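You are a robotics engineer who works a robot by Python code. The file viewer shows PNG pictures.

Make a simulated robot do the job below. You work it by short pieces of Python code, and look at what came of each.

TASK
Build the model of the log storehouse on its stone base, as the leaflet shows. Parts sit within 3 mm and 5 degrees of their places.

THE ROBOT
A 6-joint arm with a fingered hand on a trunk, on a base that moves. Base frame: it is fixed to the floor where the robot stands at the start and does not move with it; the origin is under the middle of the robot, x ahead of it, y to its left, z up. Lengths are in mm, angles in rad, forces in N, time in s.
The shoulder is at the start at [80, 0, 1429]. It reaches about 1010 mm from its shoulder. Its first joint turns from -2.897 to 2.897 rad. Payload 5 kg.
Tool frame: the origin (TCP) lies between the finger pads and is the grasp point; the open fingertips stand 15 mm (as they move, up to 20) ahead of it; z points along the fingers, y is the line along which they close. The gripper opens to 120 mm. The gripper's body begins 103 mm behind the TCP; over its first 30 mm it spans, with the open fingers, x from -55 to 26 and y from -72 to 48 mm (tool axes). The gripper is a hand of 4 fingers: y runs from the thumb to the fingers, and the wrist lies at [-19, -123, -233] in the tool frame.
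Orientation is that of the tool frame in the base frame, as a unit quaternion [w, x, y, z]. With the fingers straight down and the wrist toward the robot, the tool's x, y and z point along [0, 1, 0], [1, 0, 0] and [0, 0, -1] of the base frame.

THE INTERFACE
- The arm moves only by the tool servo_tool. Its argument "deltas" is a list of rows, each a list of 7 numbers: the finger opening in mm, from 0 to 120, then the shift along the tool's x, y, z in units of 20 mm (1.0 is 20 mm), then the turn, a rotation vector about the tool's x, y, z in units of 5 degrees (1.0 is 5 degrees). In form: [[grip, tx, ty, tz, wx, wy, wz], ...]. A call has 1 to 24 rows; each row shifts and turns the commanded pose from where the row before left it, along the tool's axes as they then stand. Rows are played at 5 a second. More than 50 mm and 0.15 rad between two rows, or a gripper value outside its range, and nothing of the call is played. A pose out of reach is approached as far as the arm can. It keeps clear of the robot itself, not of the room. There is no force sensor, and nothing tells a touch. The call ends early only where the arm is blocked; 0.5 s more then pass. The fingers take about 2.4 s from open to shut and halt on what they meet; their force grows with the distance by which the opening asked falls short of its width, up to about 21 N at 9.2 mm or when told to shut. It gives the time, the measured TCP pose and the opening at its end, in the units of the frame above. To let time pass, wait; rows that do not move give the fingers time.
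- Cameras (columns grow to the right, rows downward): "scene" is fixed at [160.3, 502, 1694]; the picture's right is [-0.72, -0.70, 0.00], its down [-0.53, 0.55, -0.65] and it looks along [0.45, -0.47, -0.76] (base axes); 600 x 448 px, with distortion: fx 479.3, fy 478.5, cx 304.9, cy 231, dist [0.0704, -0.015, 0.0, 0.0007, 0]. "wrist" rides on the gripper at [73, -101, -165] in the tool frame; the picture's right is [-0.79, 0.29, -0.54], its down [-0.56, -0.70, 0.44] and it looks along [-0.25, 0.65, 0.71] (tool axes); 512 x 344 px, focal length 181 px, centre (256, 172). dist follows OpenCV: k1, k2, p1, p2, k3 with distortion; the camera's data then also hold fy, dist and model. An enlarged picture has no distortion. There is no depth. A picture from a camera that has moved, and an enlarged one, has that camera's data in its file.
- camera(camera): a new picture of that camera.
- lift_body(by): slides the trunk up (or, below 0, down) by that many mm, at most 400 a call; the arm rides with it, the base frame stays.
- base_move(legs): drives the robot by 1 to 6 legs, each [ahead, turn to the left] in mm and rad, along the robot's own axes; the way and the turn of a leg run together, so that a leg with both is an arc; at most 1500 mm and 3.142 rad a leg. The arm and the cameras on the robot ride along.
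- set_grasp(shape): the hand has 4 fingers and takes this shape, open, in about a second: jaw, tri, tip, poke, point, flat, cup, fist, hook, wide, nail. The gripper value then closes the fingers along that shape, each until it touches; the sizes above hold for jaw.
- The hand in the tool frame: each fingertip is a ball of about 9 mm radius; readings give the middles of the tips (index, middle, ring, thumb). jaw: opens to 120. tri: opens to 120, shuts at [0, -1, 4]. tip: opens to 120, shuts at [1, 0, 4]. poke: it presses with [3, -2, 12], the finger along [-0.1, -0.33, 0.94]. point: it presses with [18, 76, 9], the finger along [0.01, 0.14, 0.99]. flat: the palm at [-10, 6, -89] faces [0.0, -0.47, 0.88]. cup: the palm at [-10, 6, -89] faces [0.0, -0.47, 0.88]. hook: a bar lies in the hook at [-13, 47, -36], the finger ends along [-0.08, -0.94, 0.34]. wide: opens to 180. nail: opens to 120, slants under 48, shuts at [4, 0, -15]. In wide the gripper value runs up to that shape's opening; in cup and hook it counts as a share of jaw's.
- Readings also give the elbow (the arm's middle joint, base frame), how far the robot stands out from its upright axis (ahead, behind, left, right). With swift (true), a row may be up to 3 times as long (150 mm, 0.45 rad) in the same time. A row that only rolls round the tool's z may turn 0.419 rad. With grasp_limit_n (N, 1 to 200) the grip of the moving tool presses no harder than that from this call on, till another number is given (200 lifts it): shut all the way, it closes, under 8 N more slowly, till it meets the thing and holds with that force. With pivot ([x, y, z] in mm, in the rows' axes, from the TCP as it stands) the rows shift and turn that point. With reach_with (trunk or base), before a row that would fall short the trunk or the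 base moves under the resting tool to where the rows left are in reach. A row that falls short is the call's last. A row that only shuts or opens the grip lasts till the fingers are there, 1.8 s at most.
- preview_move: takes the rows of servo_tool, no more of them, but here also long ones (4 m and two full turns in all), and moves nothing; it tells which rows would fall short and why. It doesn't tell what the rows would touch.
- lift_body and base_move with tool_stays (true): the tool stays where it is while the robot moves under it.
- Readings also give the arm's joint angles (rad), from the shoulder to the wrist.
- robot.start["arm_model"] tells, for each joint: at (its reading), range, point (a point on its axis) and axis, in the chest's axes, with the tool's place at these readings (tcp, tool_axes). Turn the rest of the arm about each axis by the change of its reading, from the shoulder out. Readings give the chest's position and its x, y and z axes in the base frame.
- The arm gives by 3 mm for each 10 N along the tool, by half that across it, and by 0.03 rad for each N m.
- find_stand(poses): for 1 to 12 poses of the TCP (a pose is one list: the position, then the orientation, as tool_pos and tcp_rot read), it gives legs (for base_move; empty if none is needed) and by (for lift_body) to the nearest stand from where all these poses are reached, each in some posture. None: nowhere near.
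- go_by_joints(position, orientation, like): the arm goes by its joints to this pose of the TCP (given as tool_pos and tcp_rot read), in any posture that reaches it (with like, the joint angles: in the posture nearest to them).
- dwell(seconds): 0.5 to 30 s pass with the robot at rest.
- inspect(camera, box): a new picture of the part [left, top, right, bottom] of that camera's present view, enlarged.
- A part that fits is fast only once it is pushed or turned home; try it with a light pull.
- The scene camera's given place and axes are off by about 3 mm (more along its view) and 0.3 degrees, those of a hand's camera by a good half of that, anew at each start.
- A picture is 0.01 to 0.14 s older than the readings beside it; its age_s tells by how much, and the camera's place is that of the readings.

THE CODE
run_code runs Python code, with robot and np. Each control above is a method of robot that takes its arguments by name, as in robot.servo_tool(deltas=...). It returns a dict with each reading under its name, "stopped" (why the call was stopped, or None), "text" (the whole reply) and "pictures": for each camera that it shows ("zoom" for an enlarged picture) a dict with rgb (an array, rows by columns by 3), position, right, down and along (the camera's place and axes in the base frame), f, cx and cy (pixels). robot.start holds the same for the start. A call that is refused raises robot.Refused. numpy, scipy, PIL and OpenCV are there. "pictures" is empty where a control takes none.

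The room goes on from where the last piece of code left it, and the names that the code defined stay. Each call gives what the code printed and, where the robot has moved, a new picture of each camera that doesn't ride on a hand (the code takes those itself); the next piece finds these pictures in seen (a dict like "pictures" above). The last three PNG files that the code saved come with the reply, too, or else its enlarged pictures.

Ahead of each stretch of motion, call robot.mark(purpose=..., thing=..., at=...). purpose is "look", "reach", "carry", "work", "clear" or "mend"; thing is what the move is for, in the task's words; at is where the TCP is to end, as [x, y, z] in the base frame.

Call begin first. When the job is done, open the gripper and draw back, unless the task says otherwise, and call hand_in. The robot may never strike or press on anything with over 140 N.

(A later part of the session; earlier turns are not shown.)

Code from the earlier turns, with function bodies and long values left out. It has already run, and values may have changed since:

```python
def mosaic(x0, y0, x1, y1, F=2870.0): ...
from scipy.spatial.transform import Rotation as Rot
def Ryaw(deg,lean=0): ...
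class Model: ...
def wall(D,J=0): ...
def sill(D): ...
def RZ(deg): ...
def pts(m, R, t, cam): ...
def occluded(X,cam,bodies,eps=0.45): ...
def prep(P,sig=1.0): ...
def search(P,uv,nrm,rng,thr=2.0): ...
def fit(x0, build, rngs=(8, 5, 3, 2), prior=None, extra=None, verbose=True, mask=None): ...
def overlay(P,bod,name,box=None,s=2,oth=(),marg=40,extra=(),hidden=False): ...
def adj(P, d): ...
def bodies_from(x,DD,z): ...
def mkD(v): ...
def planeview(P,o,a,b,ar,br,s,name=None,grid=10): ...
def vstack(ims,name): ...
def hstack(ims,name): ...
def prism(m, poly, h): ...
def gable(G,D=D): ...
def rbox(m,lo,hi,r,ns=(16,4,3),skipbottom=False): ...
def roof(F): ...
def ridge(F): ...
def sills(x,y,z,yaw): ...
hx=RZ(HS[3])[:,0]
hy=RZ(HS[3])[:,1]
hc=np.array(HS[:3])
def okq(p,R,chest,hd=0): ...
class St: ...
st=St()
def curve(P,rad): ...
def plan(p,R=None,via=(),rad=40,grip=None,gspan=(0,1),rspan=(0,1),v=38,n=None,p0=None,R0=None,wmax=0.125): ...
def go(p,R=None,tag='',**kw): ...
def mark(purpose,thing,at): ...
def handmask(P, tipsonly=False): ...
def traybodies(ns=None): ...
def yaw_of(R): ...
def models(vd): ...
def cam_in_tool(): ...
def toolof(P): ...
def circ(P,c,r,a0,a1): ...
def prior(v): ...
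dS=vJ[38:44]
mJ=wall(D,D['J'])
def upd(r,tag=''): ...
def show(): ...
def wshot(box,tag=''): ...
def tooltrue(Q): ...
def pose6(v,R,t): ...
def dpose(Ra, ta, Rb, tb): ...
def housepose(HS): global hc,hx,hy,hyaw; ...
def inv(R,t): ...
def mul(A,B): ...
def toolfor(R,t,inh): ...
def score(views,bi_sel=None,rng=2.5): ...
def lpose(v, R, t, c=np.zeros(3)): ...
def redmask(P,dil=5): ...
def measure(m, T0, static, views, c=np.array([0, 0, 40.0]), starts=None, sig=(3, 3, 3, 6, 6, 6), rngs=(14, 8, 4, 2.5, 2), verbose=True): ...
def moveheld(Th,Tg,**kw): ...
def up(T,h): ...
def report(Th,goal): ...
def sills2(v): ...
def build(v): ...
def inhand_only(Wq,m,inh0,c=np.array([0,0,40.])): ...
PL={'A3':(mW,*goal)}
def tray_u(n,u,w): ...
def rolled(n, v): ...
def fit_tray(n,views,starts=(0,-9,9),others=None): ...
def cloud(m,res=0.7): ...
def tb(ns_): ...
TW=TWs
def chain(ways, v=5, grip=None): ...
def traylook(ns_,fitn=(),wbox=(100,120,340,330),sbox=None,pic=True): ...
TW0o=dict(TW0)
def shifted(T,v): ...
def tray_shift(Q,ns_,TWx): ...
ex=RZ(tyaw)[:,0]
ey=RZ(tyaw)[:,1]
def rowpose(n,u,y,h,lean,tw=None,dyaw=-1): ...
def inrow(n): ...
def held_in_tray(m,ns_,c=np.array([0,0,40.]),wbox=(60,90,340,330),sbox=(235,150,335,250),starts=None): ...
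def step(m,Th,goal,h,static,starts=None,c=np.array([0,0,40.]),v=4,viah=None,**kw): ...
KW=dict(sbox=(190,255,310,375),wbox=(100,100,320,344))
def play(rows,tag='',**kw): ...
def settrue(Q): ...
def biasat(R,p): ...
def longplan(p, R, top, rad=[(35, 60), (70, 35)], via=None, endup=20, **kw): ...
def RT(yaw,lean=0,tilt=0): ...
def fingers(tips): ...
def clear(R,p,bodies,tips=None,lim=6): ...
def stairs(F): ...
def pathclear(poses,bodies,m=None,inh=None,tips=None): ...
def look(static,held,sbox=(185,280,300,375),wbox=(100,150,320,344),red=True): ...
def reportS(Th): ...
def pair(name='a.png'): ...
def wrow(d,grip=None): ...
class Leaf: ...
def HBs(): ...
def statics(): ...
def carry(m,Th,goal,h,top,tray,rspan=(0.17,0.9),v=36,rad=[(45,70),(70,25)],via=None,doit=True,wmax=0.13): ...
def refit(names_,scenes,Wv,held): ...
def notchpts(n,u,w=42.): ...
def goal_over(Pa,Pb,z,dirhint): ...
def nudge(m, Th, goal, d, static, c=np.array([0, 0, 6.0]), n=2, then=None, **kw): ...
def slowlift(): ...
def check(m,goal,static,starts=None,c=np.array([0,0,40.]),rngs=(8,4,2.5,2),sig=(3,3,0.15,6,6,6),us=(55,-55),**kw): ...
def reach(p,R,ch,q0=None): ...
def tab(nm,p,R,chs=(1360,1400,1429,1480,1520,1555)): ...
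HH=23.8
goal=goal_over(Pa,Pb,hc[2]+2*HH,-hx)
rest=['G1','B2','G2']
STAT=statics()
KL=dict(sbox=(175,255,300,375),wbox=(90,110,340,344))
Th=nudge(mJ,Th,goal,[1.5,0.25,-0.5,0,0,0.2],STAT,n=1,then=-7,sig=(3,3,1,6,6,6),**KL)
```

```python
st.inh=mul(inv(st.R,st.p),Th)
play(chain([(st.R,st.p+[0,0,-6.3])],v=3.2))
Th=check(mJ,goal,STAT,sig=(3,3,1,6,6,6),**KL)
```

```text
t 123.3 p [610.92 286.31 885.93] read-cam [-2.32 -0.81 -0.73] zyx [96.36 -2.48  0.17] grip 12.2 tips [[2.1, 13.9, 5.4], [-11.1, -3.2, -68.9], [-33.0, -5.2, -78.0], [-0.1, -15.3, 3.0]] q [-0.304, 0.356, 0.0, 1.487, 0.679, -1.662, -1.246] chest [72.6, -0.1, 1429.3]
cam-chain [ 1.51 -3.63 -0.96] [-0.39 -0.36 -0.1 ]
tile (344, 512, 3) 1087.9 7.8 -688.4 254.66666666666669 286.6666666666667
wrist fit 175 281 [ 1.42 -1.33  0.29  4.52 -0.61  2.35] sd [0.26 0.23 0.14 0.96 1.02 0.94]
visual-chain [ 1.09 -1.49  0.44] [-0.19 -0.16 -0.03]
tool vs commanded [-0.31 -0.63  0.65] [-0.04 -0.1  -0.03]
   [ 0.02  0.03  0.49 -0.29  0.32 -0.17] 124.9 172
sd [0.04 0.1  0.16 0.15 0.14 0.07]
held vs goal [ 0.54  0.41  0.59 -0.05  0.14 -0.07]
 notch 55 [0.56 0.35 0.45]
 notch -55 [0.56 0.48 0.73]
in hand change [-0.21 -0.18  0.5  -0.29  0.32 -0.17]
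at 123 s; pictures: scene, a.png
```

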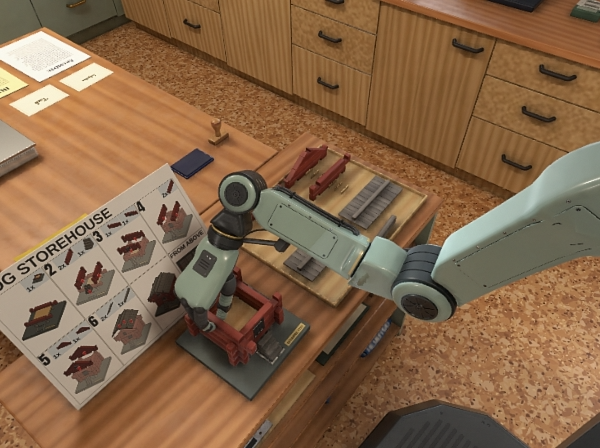

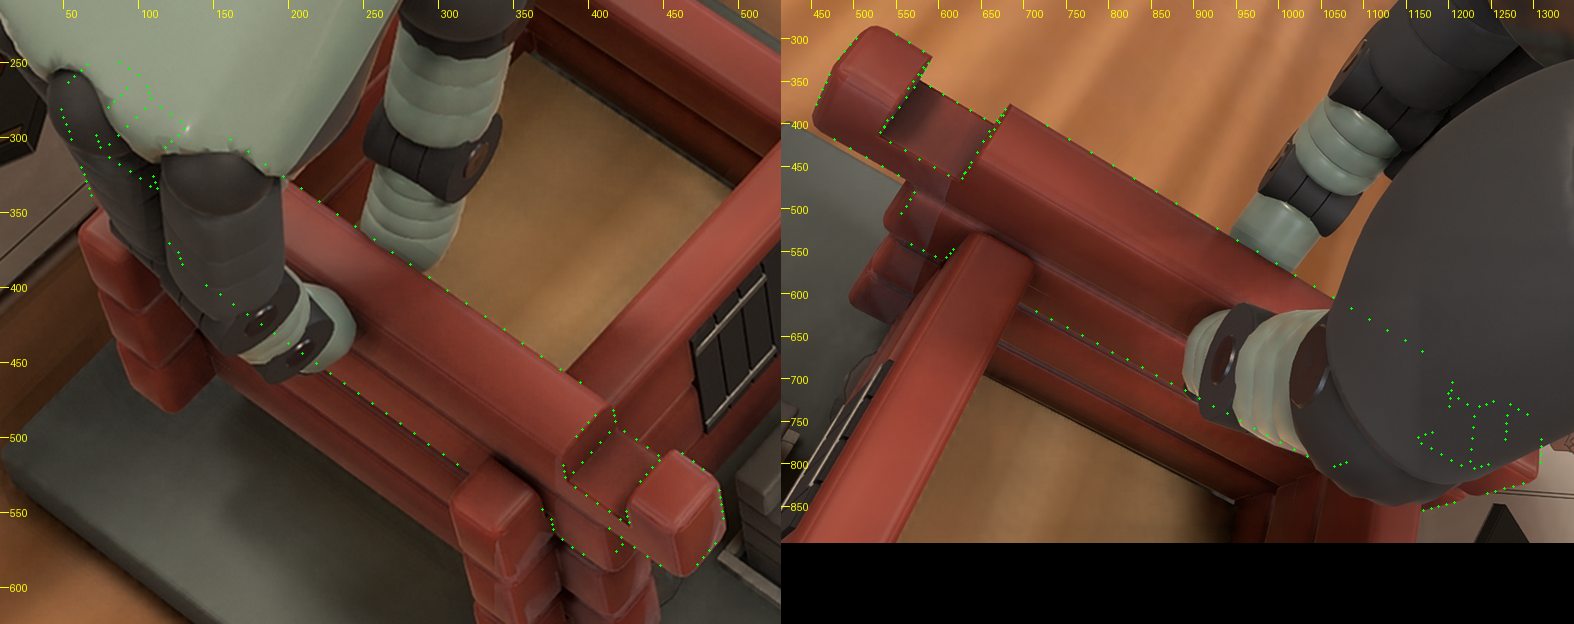

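```python
PL['A2']=(mJ,Th[0],np.r_[Th[1][:2],goal[1][2]])
def release(thing,g=24,h=24):
    mark('clear',thing,st.p+[0,0,h])
    rows=[[18,0,0,0,0,0,0],[g,0,0,0,0,0,0],[g,0,0,0,0,0,0]]+chain([(st.R,st.p+[0,0,h/3]),(st.R,st.p+[0,0,h])],v=h*0.7,grip=g)
    play(rows,'release')
Rh,ph=rowpose('B2',-6.5,0,41+24,-4,dyaw=-1.5)
release('jettied side wall (step 4)')
mark('reach','second jettied side wall (step 4)',rowpose('B2',-6.5,0,41,-4)[1])
rows=longplan(ph,Rh,930,rad=[(20,60),(110,35)],v=44,rspan=(0.05,0.9))
o=pathclear(plan.poses,{**HBs(),**tb(rest)}); print(o)
if min(o.values(),default=99)>4:
    play(rows,'to B2'); st.pred=st.next
    Wv=traylook(rest,['B2'],wbox=(100,100,400,344),sbox=(235,135,345,235))
    print(inrow('B2'))
```

```text
t 125.5 p [610.83 286.48 910.42] read-cam [-1.93 -1.08 -0.42] zyx [96.35 -2.5   0.14] grip 23.2 tips [[0.9, 21.1, 5.5], [-12.4, -3.9, -55.5], [-32.9, -9.0, -66.5], [0.3, -22.4, 3.0]] q [-0.304, 0.365, 0.0, 1.539, 0.682, -1.709, -1.208] chest [72.4, -0.1, 1429.3]
cam-chain [ 1.34 -3.39 -0.47] [-0.36 -0.39 -0.11]
21 every row is in reach bias [-2.02 -4.33  2.19]
{'i-A2': 19.7, 't-A2': 22.2, 'i-B2': 15.2, 't-B2': 9.9}
t 130.0 p [ 796.64 -243.38  824.86] read-cam [ 0.46  0.88 -0.16] zyx [ 5.09 -4.21  0.07] grip 23.2 tips [[0.9, 21.1, 5.5], [-12.4, -3.9, -55.5], [-32.9, -9.0, -66.5], [0.3, -22.4, 3.0]] q [0.503, 0.525, 0.0, 1.019, 0.461, -0.967, -0.738] chest [72.7, -0.2, 1429.3]
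cam-chain [-0.06 -1.56  0.49] [-0.1  -0.21 -0.16]
tile (344, 512, 3) 1087.9 -352.3 -688.4 314.6666666666667 286.6666666666667
n 105 rms 0.28 per view [(0, 0, 37), (0, 1, 62)]
cam [ 0.59  0.25 -1.16 -0.42 -0.59  1.32] [1.04 0.8  0.54 2.98 3.92 0.9 ]
visual-chain [-0.99 -1.86  1.34] [-0.03 -0.19 -0.2 ]
tool vs commanded [ 1.03  2.47 -0.85] [ 0.16 -0.18 -0.19]
B2 197 233 [-0.33 -0.1  -0.08  0.05]
[-4.16  1.33 64.15]
at 130 s; pictures: scene, a.png
```

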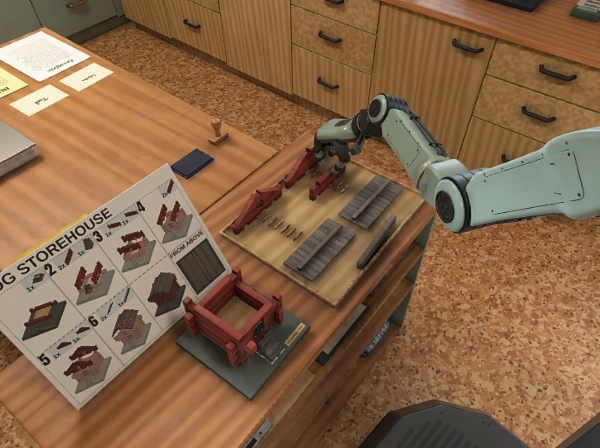

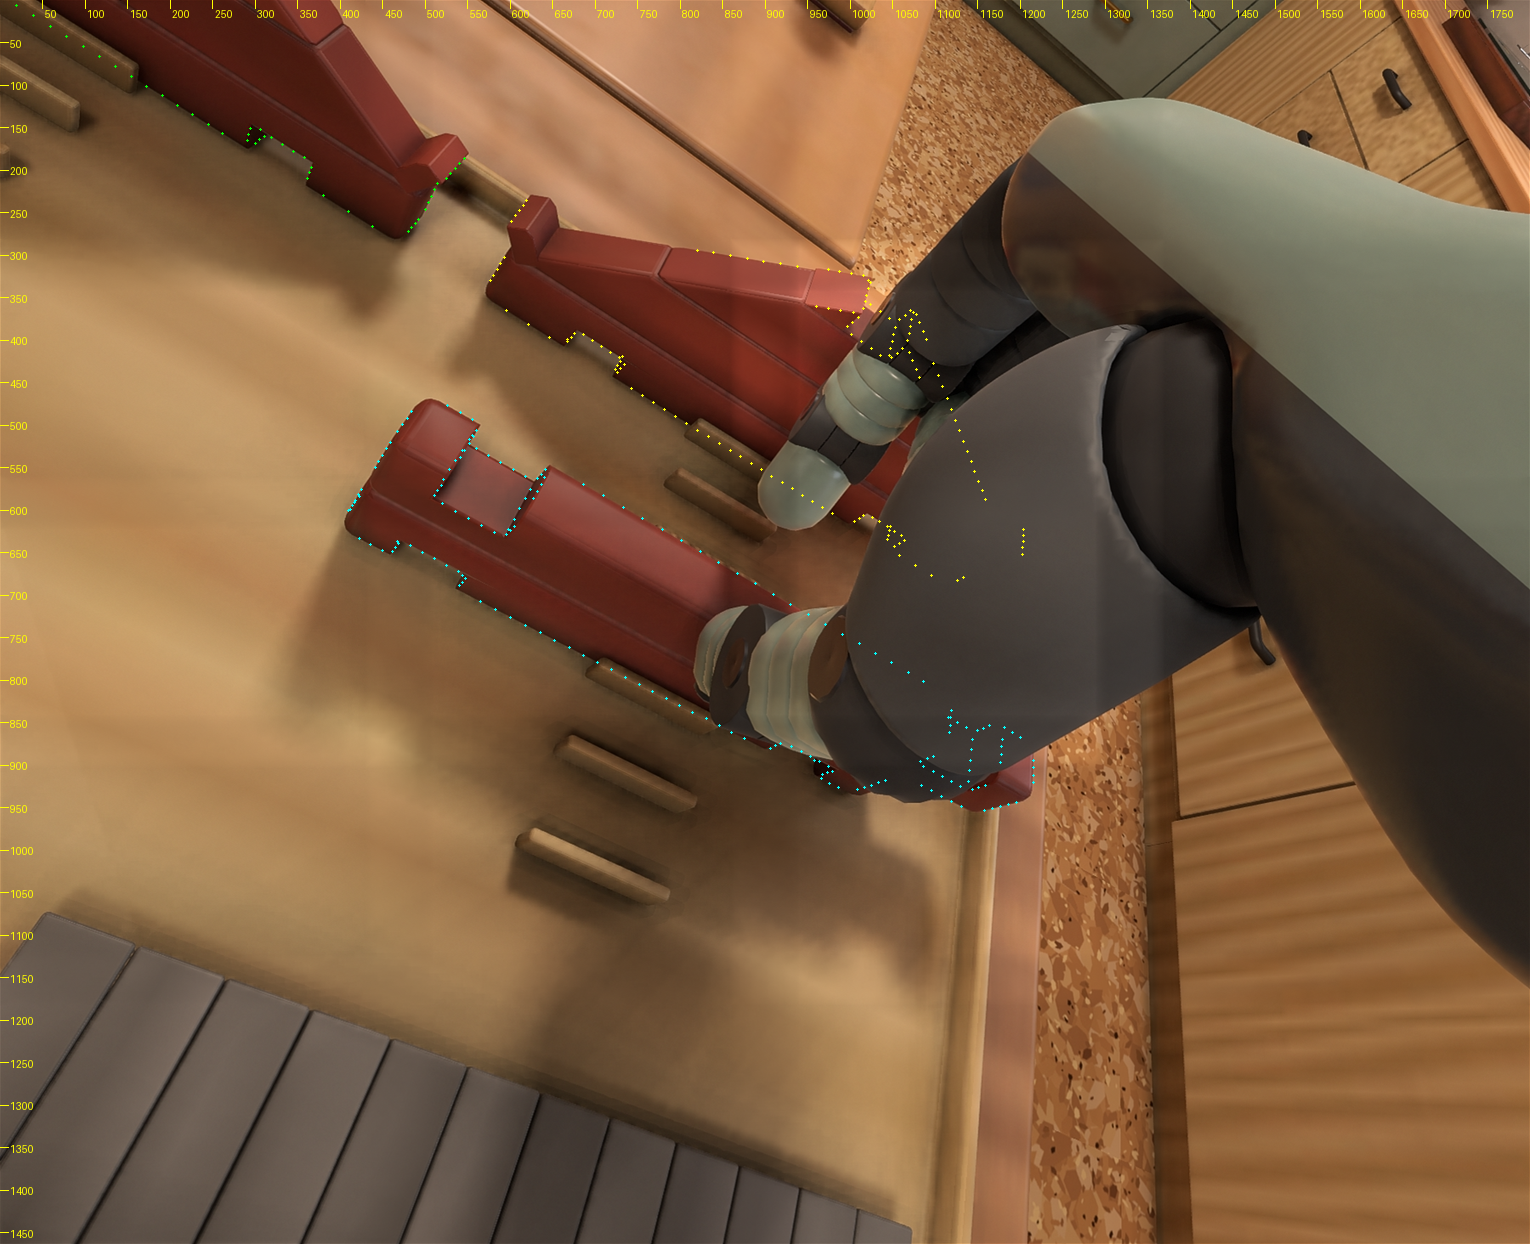

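```python
def housefit(names,box=(175,250,305,380)):
    SH=adj(mosaic(*box),dS); SH['mask']=~redmask(SH)
    refit(names,[(SH,[])],None,[])
    for k,v in PL.items(): print(k, round(hx@(v[2]-hc),2), round(hy@(v[2]-hc),2), round(v[2][2]-hc[2],2), np.round(np.degrees(Rot.from_matrix(v[1]).as_euler('ZYX')),2))
    overlay(SH,[PL[k] for k in PL if k!='ST'],'z1.png',box=[0,0,SH['rgb'].shape[1],SH['rgb'].shape[0]],s=1.3); return SH
SH=housefit(['B3','B1','A2'])
TW0o['B2']=TW['B2']
R,p=rowpose('B2',-6.5-0.3,0.8,41-1.0,-4,dyaw=-1.5)
play(chain([(R,p+[0,0,12]),(R,p)],v=7),'down')
Wv=traylook(rest,['B2'],wbox=(100,100,400,344),pic=False); print(inrow('B2'), clear(st.R,st.p,tb(rest)))
```

```text
n 397 rms 0.35 per view [(0, 0, 114), (0, 1, 117), (0, 2, 142)]
[0. 0. 0. 0. 0. 0.]
B3 [ 0.1   0.62 -0.    0.3   0.03  0.56] sd [0.14 0.15 0.28 0.19 0.13 0.07]
B1 [ 0.07  0.21  0.09 -0.29  0.02  0.34] sd [0.14 0.17 0.28 0.19 0.13 0.09]
A2 [ 0.13  0.08  0.04 -0.02  0.05  0.04] sd [0.18 0.11 0.29 0.14 0.1  0.05]
A3 0.45 55.11 0.06 [-171.87    0.33   -0.22]
A1 0.68 -55.69 -0.03 [-172.13    0.11    0.27]
ST -89.55 -1.1 -25.6 [7.83 0.   0.  ]
B1 54.71 0.07 24.11 [97.88  0.08 -0.15]
B3 -55.9 -0.6 23.87 [97.5   0.    0.28]
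A2 -0.23 54.17 47.64 [-171.78    0.2    -0.07]
t 131.2 p [ 795.61 -248.2   802.71] read-cam [-0.61 -0.5   0.29] zyx [ 5.16 -3.86 -0.26] grip 23.2 tips [[0.9, 21.1, 5.5], [-12.4, -3.9, -55.5], [-32.9, -9.0, -66.5], [0.3, -22.4, 3.0]] q [0.508, 0.546, 0.0, 0.92, 0.482, -0.902, -0.787] chest [72.6, -0.5, 1429.3]
cam-chain [-0.69 -4.03  2.48] [-0.3  -0.07 -0.31]
tile (344, 512, 3) 1087.9 -352.3 -688.4 314.6666666666667 286.6666666666667
n 106 rms 0.33 per view [(0, 0, 36), (0, 1, 64)]
cam [ 0.14  1.1  -0.59 -1.62 -1.51  1.82] [1.   0.76 0.48 3.06 3.92 1.  ]
visual-chain [-2.12 -4.61  2.1 ] [-0.21  0.03 -0.39]
tool vs commanded [-1.2  -2.74  0.76] [-0.17  0.22 -0.18]
B2 78 97 [-0.34 -0.11  0.    0.04]
[-9.38 -0.72 40.76] {'i-B2': 4.3, 't-B2': 4.3}
at 131 s; pictures: scene, z1.png
```

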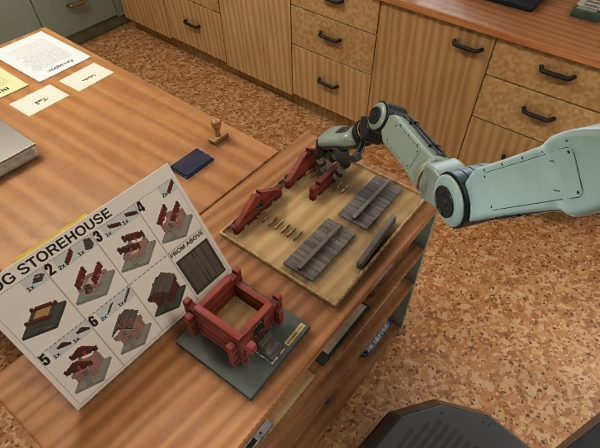

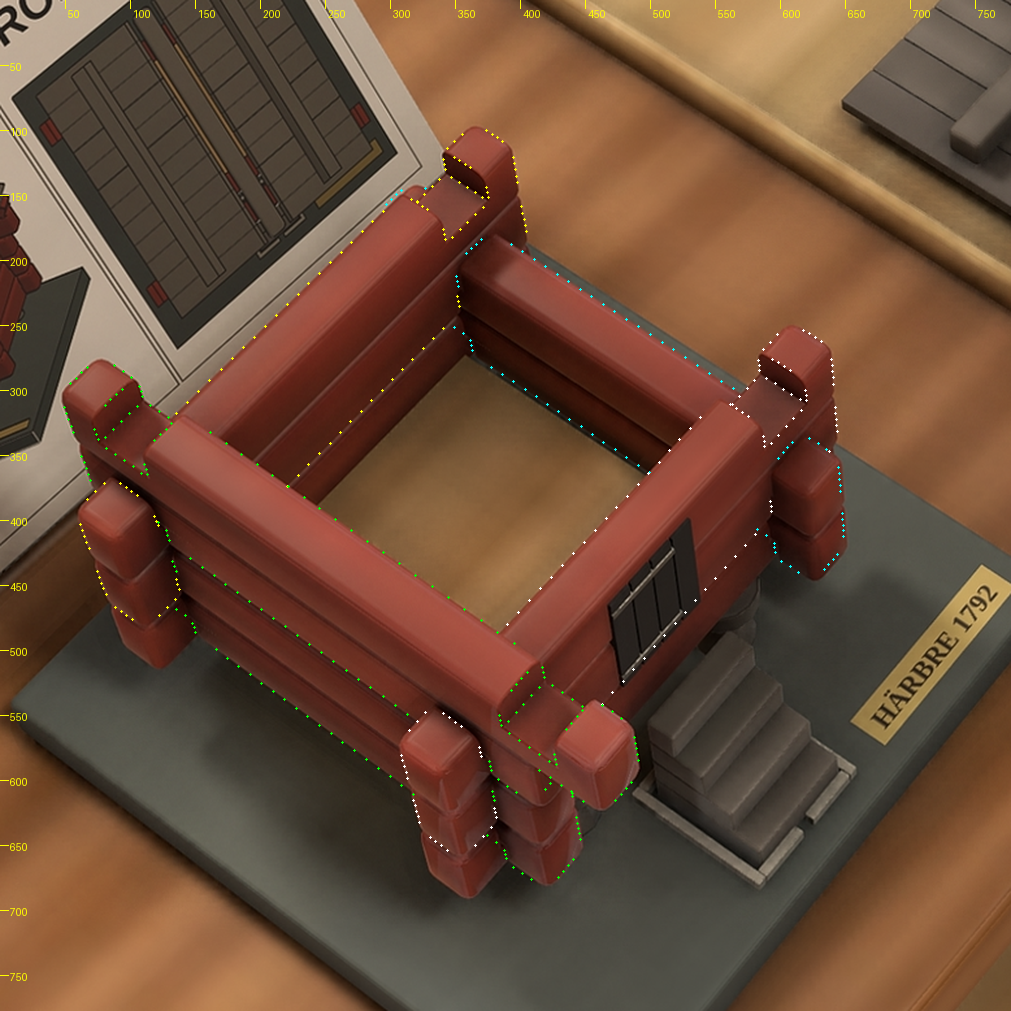

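```python
d=ey*2.8+ex*0.4
play([[19,*(st.R.T@d/20),0,0,0],[17,0,0,0,0,0,0],[3,0,0,0,0,0,0],[3,0,0,0,0,0,0]],'close',grasp_limit_n=12)
st.p,st.R=tooltrue(Wv); st.p=st.p+d
st.inh=mul(inv(st.R,st.p),TW['B2'])
Pa,Pb=notchpts('B3',-55),notchpts('B1',-55)
goal=goal_over(Pa,Pb,hc[2]+2*HH,-hx); print(goal[1], hx@(goal[1]-hc), hy@(goal[1]-hc))
mark('carry','second jettied side wall (step 4)',toolfor(*goal,st.inh)[1])
slowlift()
rest=['G1','G2']
Th=held_in_tray(mJ,rest,wbox=(100,100,400,344),sbox=(270,135,365,225))
print('vs tray pose',dpose(*Th,*TW['B2']),'in hand',dpose(*mul(inv(st.R,st.p),Th),*st.inh))
```

```text
t 133.1 p [ 793.47 -244.81  802.41] read-cam [ 1.23  0.21 -0.31] zyx [ 5.15 -3.81 -0.26] grip 15.4 tips [[2.0, 12.9, 4.1], [-11.1, -4.1, -66.8], [-33.3, -6.7, -73.4], [-0.2, -15.6, 3.9]] q [0.504, 0.539, 0.0, 0.932, 0.476, -0.904, -0.78] chest [72.7, -0.3, 1429.3]
cam-chain [-2.88 -3.47  2.17] [-0.3  -0.02 -0.31]
notch distance 110.67
[628.44 179.91 843.17] -0.6811131737539875 -55.23164245033091
t 134.4 p [ 793.14 -245.16  815.47] read-cam [-0.34 -1.04  1.73] zyx [ 5.1  -3.82 -0.2 ] grip 15.4 tips [[2.0, 12.9, 4.1], [-11.7, -3.0, -69.2], [-32.8, -6.1, -77.0], [-0.2, -15.6, 3.9]] q [0.504, 0.527, 0.0, 0.995, 0.459, -0.949, -0.75] chest [72.5, -0.3, 1429.3]
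cam-chain [-3.2  -3.76  0.23] [-0.25 -0.03 -0.36]
tile (344, 512, 3) 1087.9 -352.3 -688.4 314.6666666666667 286.6666666666667
n 109 rms 0.31 per view [(0, 0, 38), (0, 1, 65)]
cam [ 0.96 -0.58 -0.86  0.33  0.82  0.49]
visual-chain [-3.06 -4.04  1.73] [-0.25 -0.08 -0.39]
tool vs commanded [-0.97  0.52 -0.36] [-0.05 -0.11 -0.  ]
   [-0.24 -1.81  0.12  2.32  0.08  1.8 ] 190.4 228
   [-0.24 -1.8   0.11  2.32  0.09  1.8 ] 190.7 228
   [-0.24 -1.81  0.11  2.32  0.09  1.8 ] 190.4 228
   [-0.24 -1.8   0.11  2.32  0.09  1.8 ] 190.7 228
sd [0.04 0.1  0.14 0.15 0.1  0.06]
vs tray pose [-0.91 -1.   14.78  2.43  0.03  1.8 ] in hand [-0.33 -0.19  0.14  2.32  0.09  1.8 ]
at 134 s; pictures: scene, a.png
```

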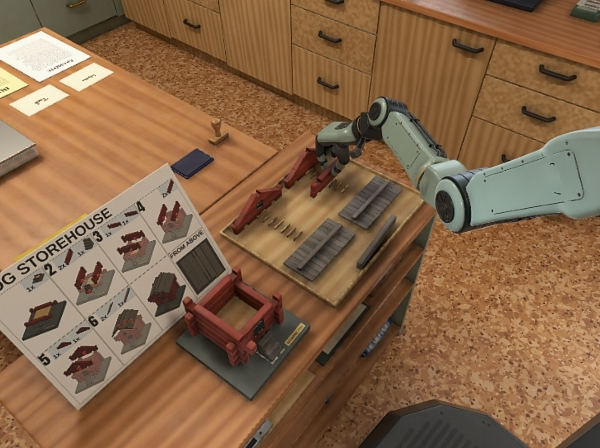

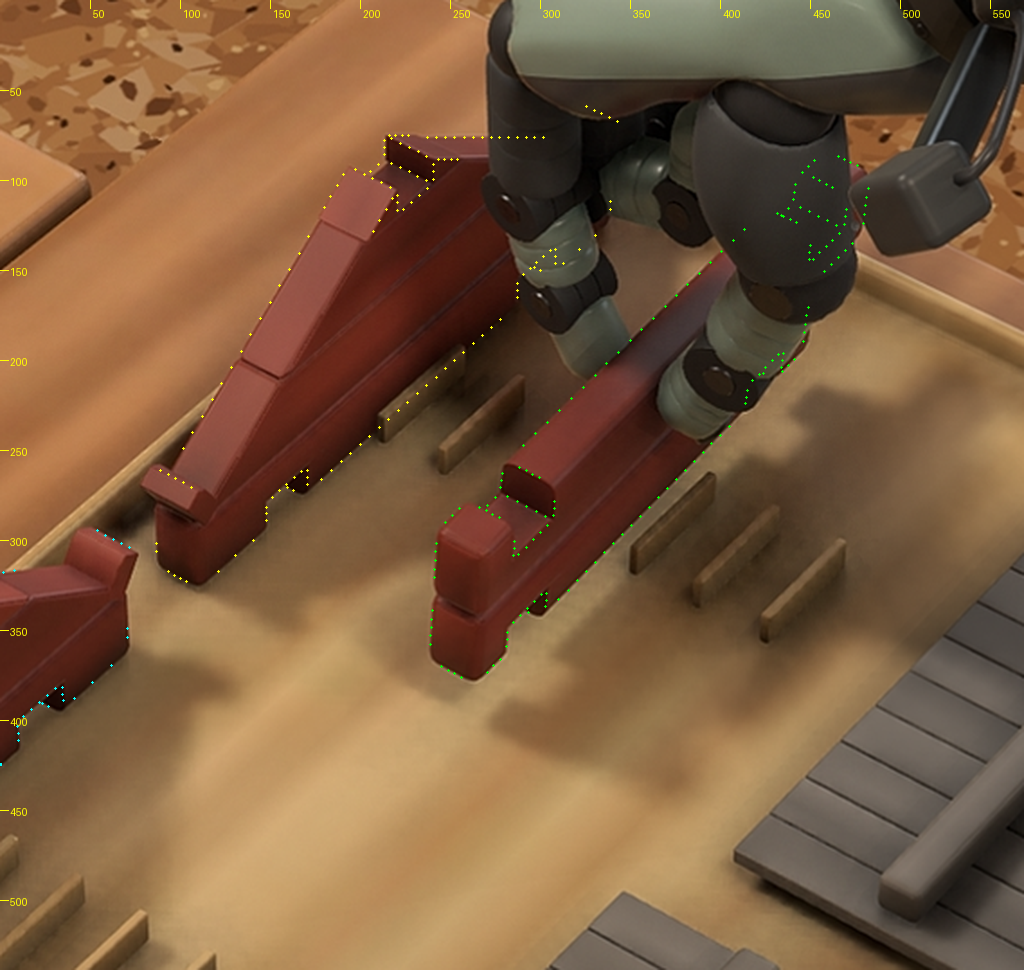

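```python
def trunk(by):
    z0=st.r['chest position'][2]; keep=(st.p.copy(),st.R.copy())
    r=robot.lift_body(by=by); upd(r,'trunk'); dz=r['chest position'][2]-z0
    st.cmd=(st.cmd[0],st.cmd[1]+[0,0,dz]); print('trunk',round(dz,1),'tool moved',st.p-keep[0], r['stopped'])
    st.p,st.R=keep[0]+[0,0,dz],keep[1]; return dz
inh=mul(inv(st.R,st.p),Th)
dz=trunk(110)
Th=mul((st.R,st.p),inh)
STAT=statics()
Rh,ph=toolfor(*up(goal,29),inh); print(ph, reach(ph+[0,0,12],Rh,st.r['chest position'][2]))
ok=carry(mJ,Th,goal,29,929,rest,rspan=(0.05,0.9),via=[np.r_[ph[:2],930]],rad=[(60,14)])
if ok:
    KR=dict(sbox=(195,245,315,365),wbox=(90,110,340,344))
    Th=check(mJ,goal,STAT,sig=(3,3,3,6,6,6),**KR)
```

```text
trunk 109.8 tool moved [  0.7   -0.15 110.58] None
[620.29 176.81 916.31] (array([-0.6 ,  0.4 ,  0.  ,  1.23, -0.61, -1.94,  1.96]), np.float64(3.0712627741419416e-13))
20 every row is in reach bias [ 0.47 -2.68  0.16]
{'part-B1': 7.7, 'part-B3': 8.5}
t 140.8 p [616.72 176.37 915.  ] read-cam [ 1.08 -2.17  0.3 ] zyx [-85.49  -1.55  -0.66] grip 15.5 tips [[2.0, 12.9, 4.1], [-11.7, -3.0, -69.2], [-33.1, -5.0, -77.6], [0.6, -16.0, 3.1]] q [-0.6, 0.394, 0.0, 1.197, -0.604, -1.915, 1.979] chest [72.0, 0.5, 1539.4]
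cam-chain [-3.1  -3.11 -1.14] [-0.42 -0.01 -0.23]
tile (344, 512, 3) 1087.9 7.8 -688.4 254.66666666666669 286.6666666666667
wrist fit 248 408 [ 1.28 -1.59 -0.74  1.71  0.8   0.01] sd [0.23 0.19 0.13 0.68 0.74 0.73]
visual-chain [-2.87 -4.37  1.  ] [-0.52 -0.02 -0.2 ]
tool vs commanded [-3.35 -1.69  0.84] [-0.23  0.3  -0.16]
   [-0.66  0.43 -0.51 -0.1   0.44 -2.31] 155.7 200
sd [0.04 0.15 0.23 0.17 0.13 0.09]
held vs goal [ 2.84  1.73 29.28  0.09  0.12 -2.47]
 notch 55 [ 2.8  -0.65 29.17]
 notch -55 [ 2.9   4.09 29.4 ]
in hand change [-0.97  0.36 -0.5  -0.1   0.44 -2.31]
at 141 s; pictures: scene, a.png
```

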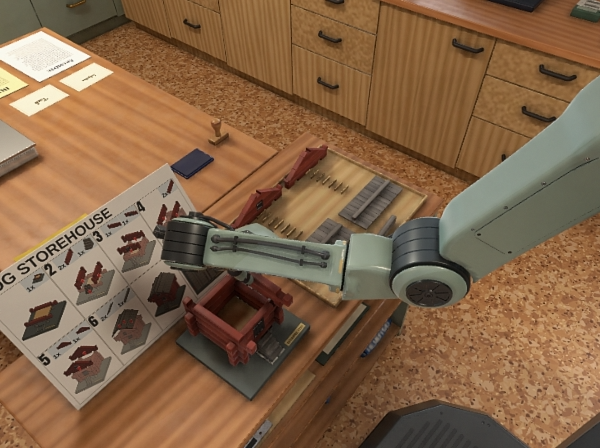

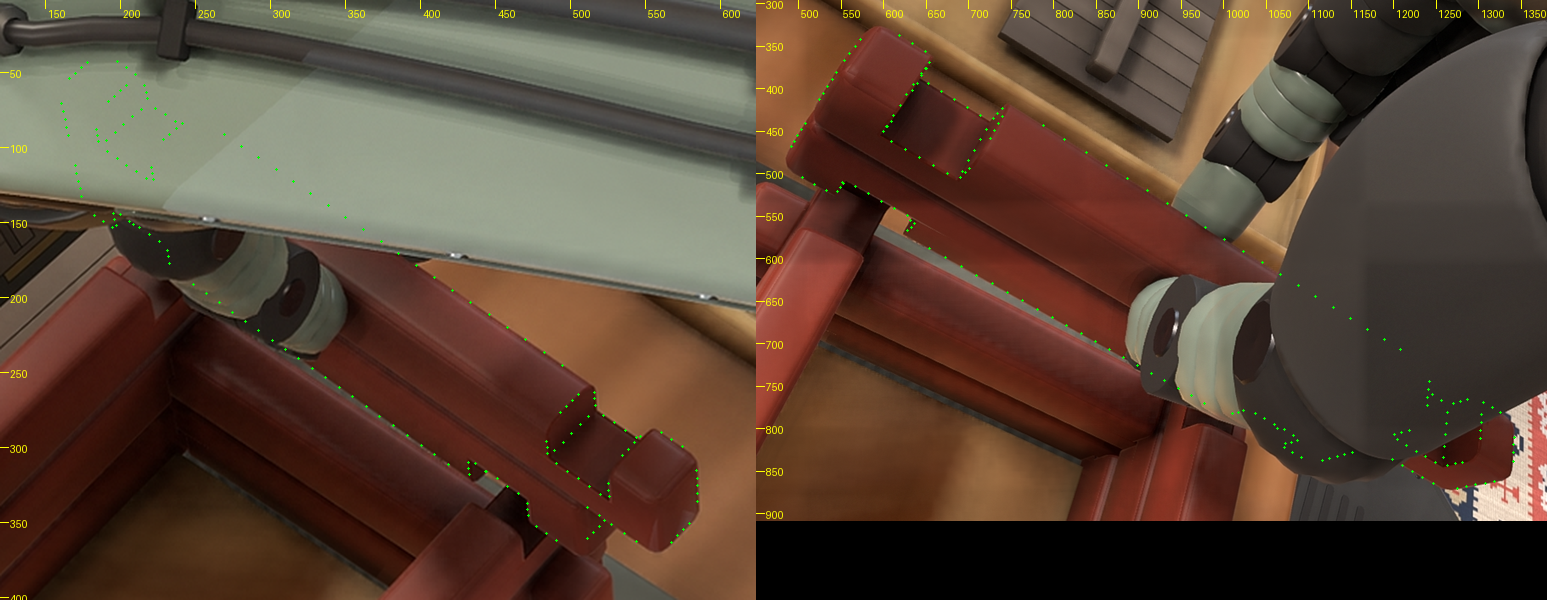

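```python
Th=step(mJ,Th,goal,15.5,STAT,viah=24,v=4,sig=(3,3,1,6,6,6),**KR)
```

```text
t 142.1 p [623.37 179.06 904.14] read-cam [ 1.03 -2.46 -1.14] zyx [-82.86  -1.37  -0.49] grip 15.5 tips [[2.0, 12.9, 4.1], [-11.7, -3.0, -69.2], [-33.1, -5.0, -77.6], [0.6, -16.0, 3.1]] q [-0.6, 0.396, 0.0, 1.159, -0.606, -1.855, 1.965] chest [72.0, 0.3, 1539.4]
cam-chain [ 0.77 -2.25  1.75] [-0.28 -0.29 -0.07]
tile (344, 512, 3) 1087.9 7.8 -688.4 254.66666666666669 286.6666666666667
wrist fit 236 354 [ 1.54 -0.76  2.29 -1.9  -0.2  -0.22] sd [0.22 0.2  0.1  0.72 0.82 0.7 ]
visual-chain [-0.49 -4.58  1.22] [-0.19 -0.24 -0.12]
tool vs commanded [ 2.38 -0.07  0.23] [ 0.33 -0.23  0.09]
   [-0.07  0.07 -0.14 -0.39 -0.14 -0.14] 167.7 205
sd [0.04 0.13 0.19 0.16 0.12 0.08]
held vs goal [-2.53 -0.04 15.65 -0.68  0.13 -0.05]
 notch 55 [-2.51 -0.02 15.52]
 notch -55 [-2.51  0.08 15.77]
in hand change [ 0.02 -0.2  -0.14 -0.39 -0.14 -0.14]
at 142 s; pictures: scene, a.png
```

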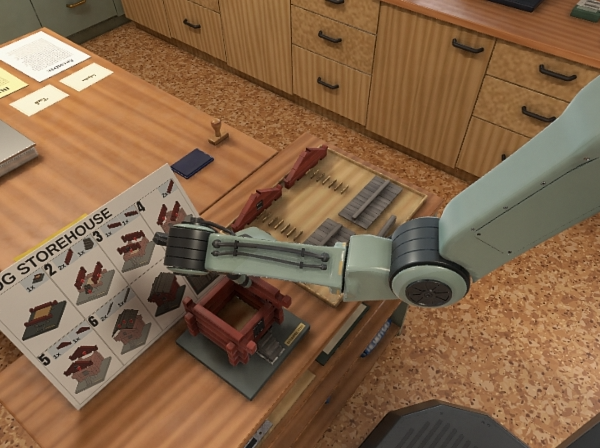

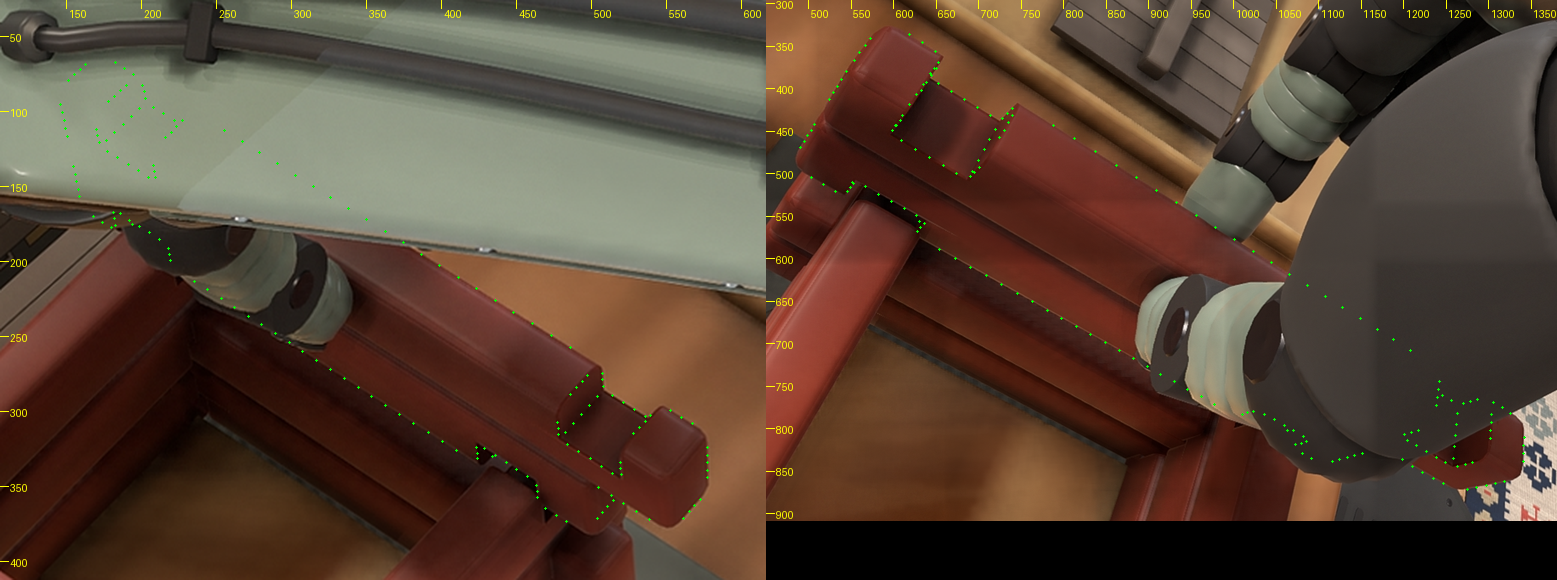

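```python
Th=nudge(mJ,Th,goal,[1.9,0,-1.5,0.4,0,0],STAT,n=1,then=-7,sig=(3,3,1,6,6,6),**KR)
```

```text
t 143.2 p [619.29 182.12 894.35] read-cam [ 1.31 -4.52 -0.25] zyx [-82.89  -1.71  -0.85] grip 15.5 tips [[2.0, 12.9, 4.1], [-11.7, -3.0, -69.2], [-33.1, -5.0, -77.6], [0.6, -16.0, 3.1]] q [-0.607, 0.4, 0.0, 1.124, -0.604, -1.838, 1.984] chest [71.8, 0.3, 1539.4]
cam-chain [-1.35  0.79  0.43] [-0.27  0.09 -0.11]
tile (344, 512, 3) 1087.9 7.8 -688.4 254.66666666666669 286.6666666666667
wrist fit 222 348 [ 2.09 -3.8   2.29 -3.35  0.69 -3.29] sd [0.2  0.19 0.1  0.69 0.73 0.69]
visual-chain [-1.47 -3.49  1.7 ] [-0.12  0.31 -0.11]
tool vs commanded [-1.02  1.11  0.49] [0.07 0.56 0.01]
   [ 0.2   0.32 -0.14  0.21  2.97  0.27] 136.4 168
sd [0.04 0.14 0.22 0.15 0.11 0.07]
held vs goal [-1.23 -0.91  7.45 -0.22  2.56  0.22]
 notch 55 [-1.01 -0.68  4.99]
 notch -55 [-0.9  -1.09  9.9 ]
in hand change [-1.88  0.46 -0.09  0.21  2.97  0.27]
at 143 s; pictures: scene, a.png
```

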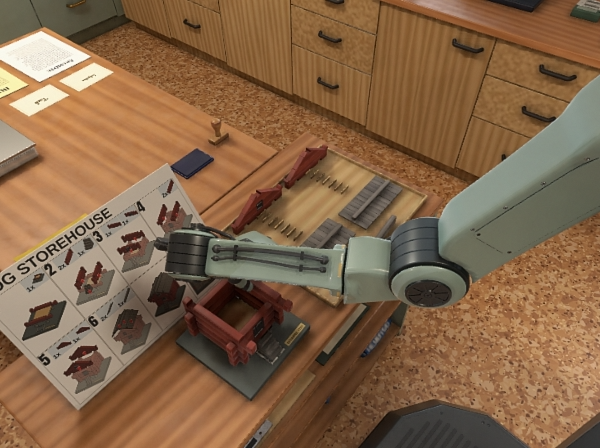

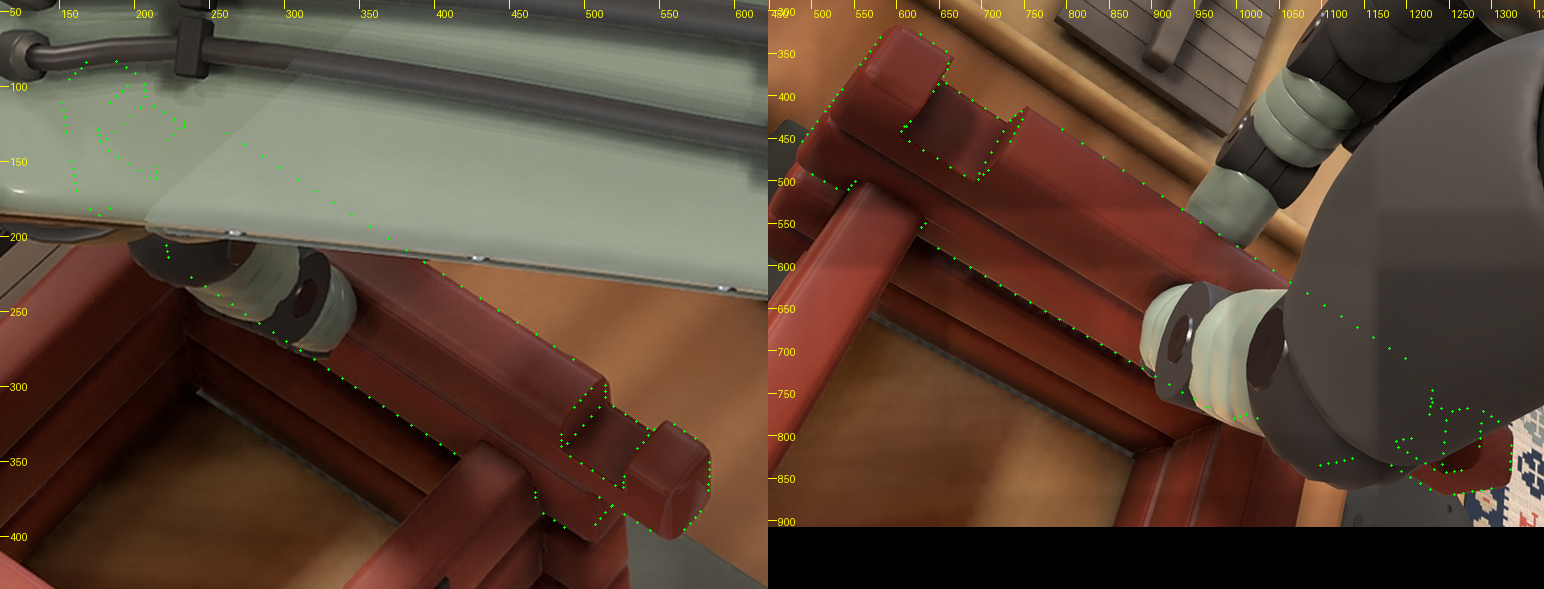

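```python
st.inh=mul(inv(st.R,st.p),Th)
d=goal[0]@np.array([0.3,0.6,0])
play(chain([(st.R,st.p+d+[0,0,-2]),(st.R,st.p+d+[0,0,-7.6])],v=2.9))
Th=check(mJ,goal,STAT,sig=(3,3,1,6,6,6),starts=[[0,0,0,0,a,0] for a in (0,-2.5,2)],**KR)
```

```text
t 144.0 p [619.28 179.24 888.07] read-cam [ 0.82 -2.84 -0.07] zyx [-82.83  -1.66  -0.72] grip 16.0 tips [[2.0, 12.9, 4.1], [-11.7, -3.0, -69.2], [-33.1, -5.0, -77.6], [0.6, -16.0, 3.1]] q [-0.606, 0.4, 0.0, 1.105, -0.6, -1.822, 1.995] chest [71.9, 0.2, 1539.4]
cam-chain [-1.19 -1.47  1.76] [-0.2  -0.04 -0.05]
tile (344, 512, 3) 1087.9 7.8 -688.4 254.66666666666669 286.6666666666667
wrist fit 212 336 [ 1.13 -2.06  1.   -3.12  1.39 -4.34] sd [0.19 0.16 0.09 0.63 0.74 0.68]
visual-chain [-1.6  -3.53  2.7 ] [-0.08  0.24 -0.01]
tool vs commanded [-0.09 -0.03  1.  ] [ 0.04 -0.07  0.09]
   [-0.24 -0.24 -0.02 -0.08 -1.46 -0.11] 140.8 186
   [-0.24 -0.23 -0.03 -0.08 -1.45 -0.11] 140.7 186
   [-0.24 -0.24 -0.03 -0.08 -1.46 -0.11] 140.8 186
sd [0.04 0.15 0.24 0.16 0.12 0.08]
held vs goal [-0.11 -0.62  0.82 -0.33  1.18  0.21]
 notch 55 [ 0.   -0.39 -0.31]
 notch -55 [ 0.02 -0.78  1.95]
in hand change [ 0.78 -0.29 -0.01 -0.08 -1.46 -0.11]
at 144 s; pictures: scene, a.png
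```

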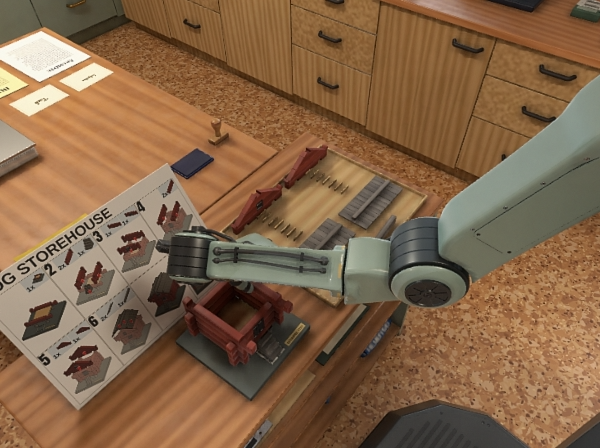

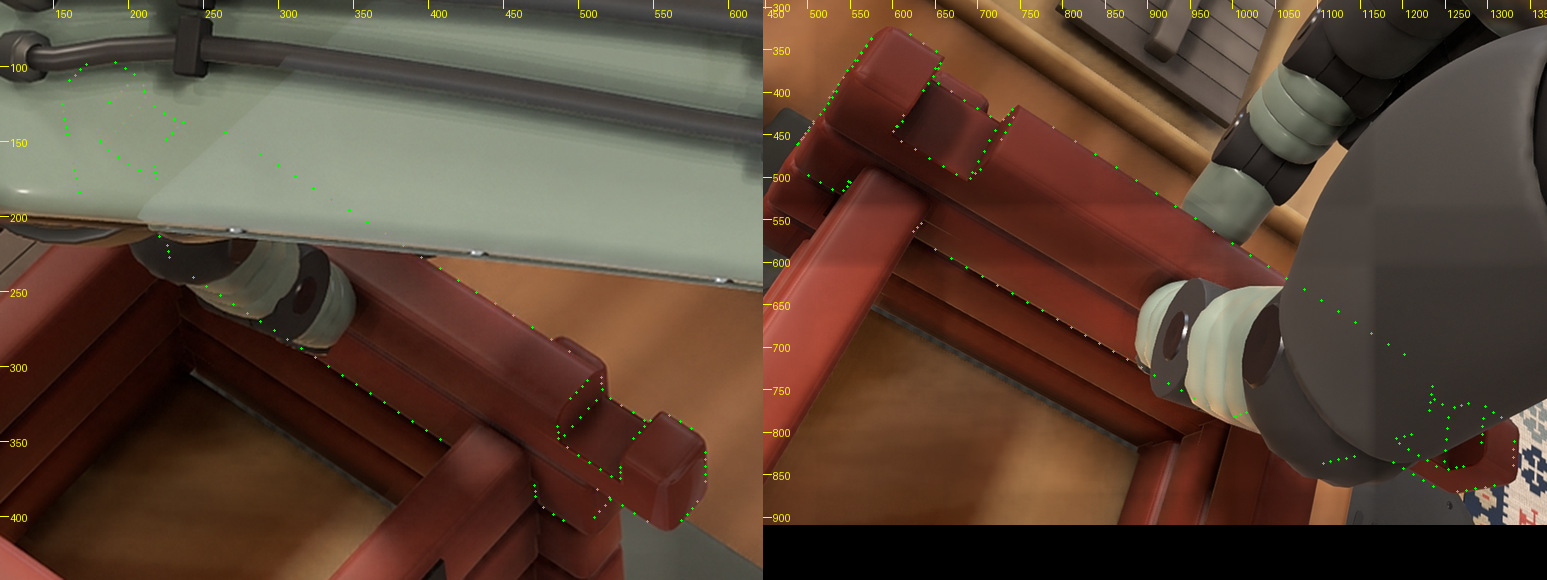

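```python
chs=(1300,1340,1380,1420,1460,1500,1540)
tab('pick G2',TW['G2'][1]+[0,0,61],Ryaw(5,-4),chs)
tab('pick G1',TW['G1'][1]+[0,0,61],Ryaw(5,-4),chs)
tab('place G2',hc+hx*55+[0,0,3*HH+61+45],Ryaw(5,-4),chs)
tab('place G1',hc-hx*80+[0,0,3*HH+61+45],Ryaw(5,-4),chs)
tab('pick R1',TW['R1'][1]+[0,0,12],Ryaw(5,-4),chs)
tab('pick R2',TW['R2'][1]+[0,0,12],Ryaw(5,-4),chs)
tab('pick RD',TW['RD'][1]+[0,0,22],Ryaw(9,-4),chs)
```

```text
pick G2 [ 876. -238.  819.]
    1300 0.0 [ 0.43  0.74  0.    0.99  0.37 -1.11 -0.58]
    1340 0.0 [ 0.43  0.75  0.    0.87  0.4  -1.   -0.63]
    1380 0.0 [ 0.43  0.77  0.    0.7   0.44 -0.87 -0.7 ]
    1420 0.0 [ 0.43  0.87  0.    0.39  0.54 -0.68 -0.85]
    1460 14.4 [ 0.42  0.89  0.    0.21  0.66 -0.51 -0.99]
    1500 33.6 [ 0.41  0.84  0.    0.21  0.72 -0.42 -1.05]
    1540 55.1 [ 0.4   0.79  0.    0.21  0.78 -0.34 -1.12]
pick G1 [851. -30. 819.]
    1300 0.0 [ 0.11  0.51  0.    1.41  0.14 -1.21 -0.2 ]
    1340 0.0 [ 0.11  0.49  0.    1.32  0.14 -1.11 -0.21]
    1380 0.0 [ 0.11  0.48  0.    1.22  0.15 -1.   -0.23]
    1420 0.0 [ 0.11  0.49  0.    1.09  0.17 -0.88 -0.26]
    1460 0.0 [ 0.11  0.51  0.    0.93  0.19 -0.75 -0.29]
    1500 0.0 [ 0.11  0.57  0.    0.71  0.23 -0.59 -0.34]
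    1540 1.9 [ 0.11  0.75  0.    0.21  0.47 -0.28 -0.6 ]
place G2 [676. 242. 973.]
    1300 0.0 [-0.5   0.44  0.    2.07 -0.27 -1.82  0.25]
    1340 0.0 [-0.5   0.36  0.    2.03 -0.27 -1.72  0.28]
    1380 0.0 [-0.5   0.3   0.    1.98 -0.27 -1.61  0.31]
    1420 0.0 [-0.5   0.25  0.    1.92 -0.27 -1.51  0.34]
    1460 0.0 [-0.5   0.21  0.    1.85 -0.27 -1.4   0.37]
    1500 0.0 [-0.5   0.18  0.    1.77 -0.28 -1.29  0.4 ]
    1540 0.0 [-0.5   0.16  0.    1.68 -0.29 -1.18  0.43]
place G1 [542. 224. 973.]
    1300 0.0 [-0.65  0.23  0.    2.44 -0.39 -2.    0.27]
    1340 0.0 [-0.65  0.13  0.    2.4  -0.37 -1.87  0.33]
    1380 0.0 [-0.65  0.05  0.    2.34 -0.36 -1.74  0.38]
    1420 0.0 [-0.65 -0.02  0.    2.28 -0.36 -1.62  0.43]
    1460 0.0 [-0.65 -0.07  0.    2.2  -0.36 -1.49  0.47]
    1500 0.0 [-0.65 -0.11  0.    2.11 -0.36 -1.38  0.52]
    1540 0.0 [-0.65 -0.14  0.    2.02 -0.38 -1.26  0.56]
pick R1 [649. -54. 781.]
    1300 0.0 [ 0.23  0.02  0.    2.    0.22 -1.33 -0.3 ]
    1340 0.0 [ 0.23 -0.01  0.    1.9   0.22 -1.21 -0.32]
    1380 0.0 [ 0.23 -0.02  0.    1.8   0.23 -1.1  -0.35]
    1420 0.0 [ 0.23 -0.03  0.    1.69  0.25 -0.99 -0.39]
    1460 0.0 [ 0.23 -0.02  0.    1.56  0.27 -0.87 -0.42]
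    1500 0.0 [ 0.23  0.    0.    1.42  0.31 -0.76 -0.47]
    1540 0.0 [ 0.23  0.04  0.    1.26  0.36 -0.64 -0.54]
pick R2 [ 660. -267.  781.]
    1300 0.0 [ 0.68  0.27  0.    1.67  0.48 -1.4  -0.71]
    1340 0.0 [ 0.68  0.25  0.    1.58  0.49 -1.3  -0.77]
    1380 0.0 [ 0.68  0.24  0.    1.48  0.51 -1.2  -0.82]
    1420 0.0 [ 0.68  0.24  0.    1.35  0.53 -1.1  -0.89]
    1460 0.0 [ 0.68  0.26  0.    1.21  0.57 -0.99 -0.97]
    1500 0.0 [ 0.68  0.29  0.    1.04  0.63 -0.88 -1.06]
    1540 0.0 [ 0.68  0.36  0.    0.82  0.73 -0.75 -1.2 ]
pick RD [ 561. -166.  780.]
    1300 0.0 [ 0.65 -0.04  0.    2.06  0.49 -1.49 -0.71]
    1340 0.0 [ 0.65 -0.07  0.    1.97  0.5  -1.38 -0.77]
    1380 0.0 [ 0.65 -0.09  0.    1.87  0.52 -1.28 -0.83]
    1420 0.0 [ 0.65 -0.09  0.    1.75  0.54 -1.18 -0.89]
    1460 0.0 [ 0.65 -0.08  0.    1.63  0.57 -1.08 -0.96]
    1500 0.0 [ 0.65 -0.06  0.    1.49  0.61 -0.98 -1.04]
    1540 0.0 [ 0.65 -0.03  0.    1.33  0.66 -0.88 -1.13]
at 144 s; pictures: none, as the robot has not moved
```

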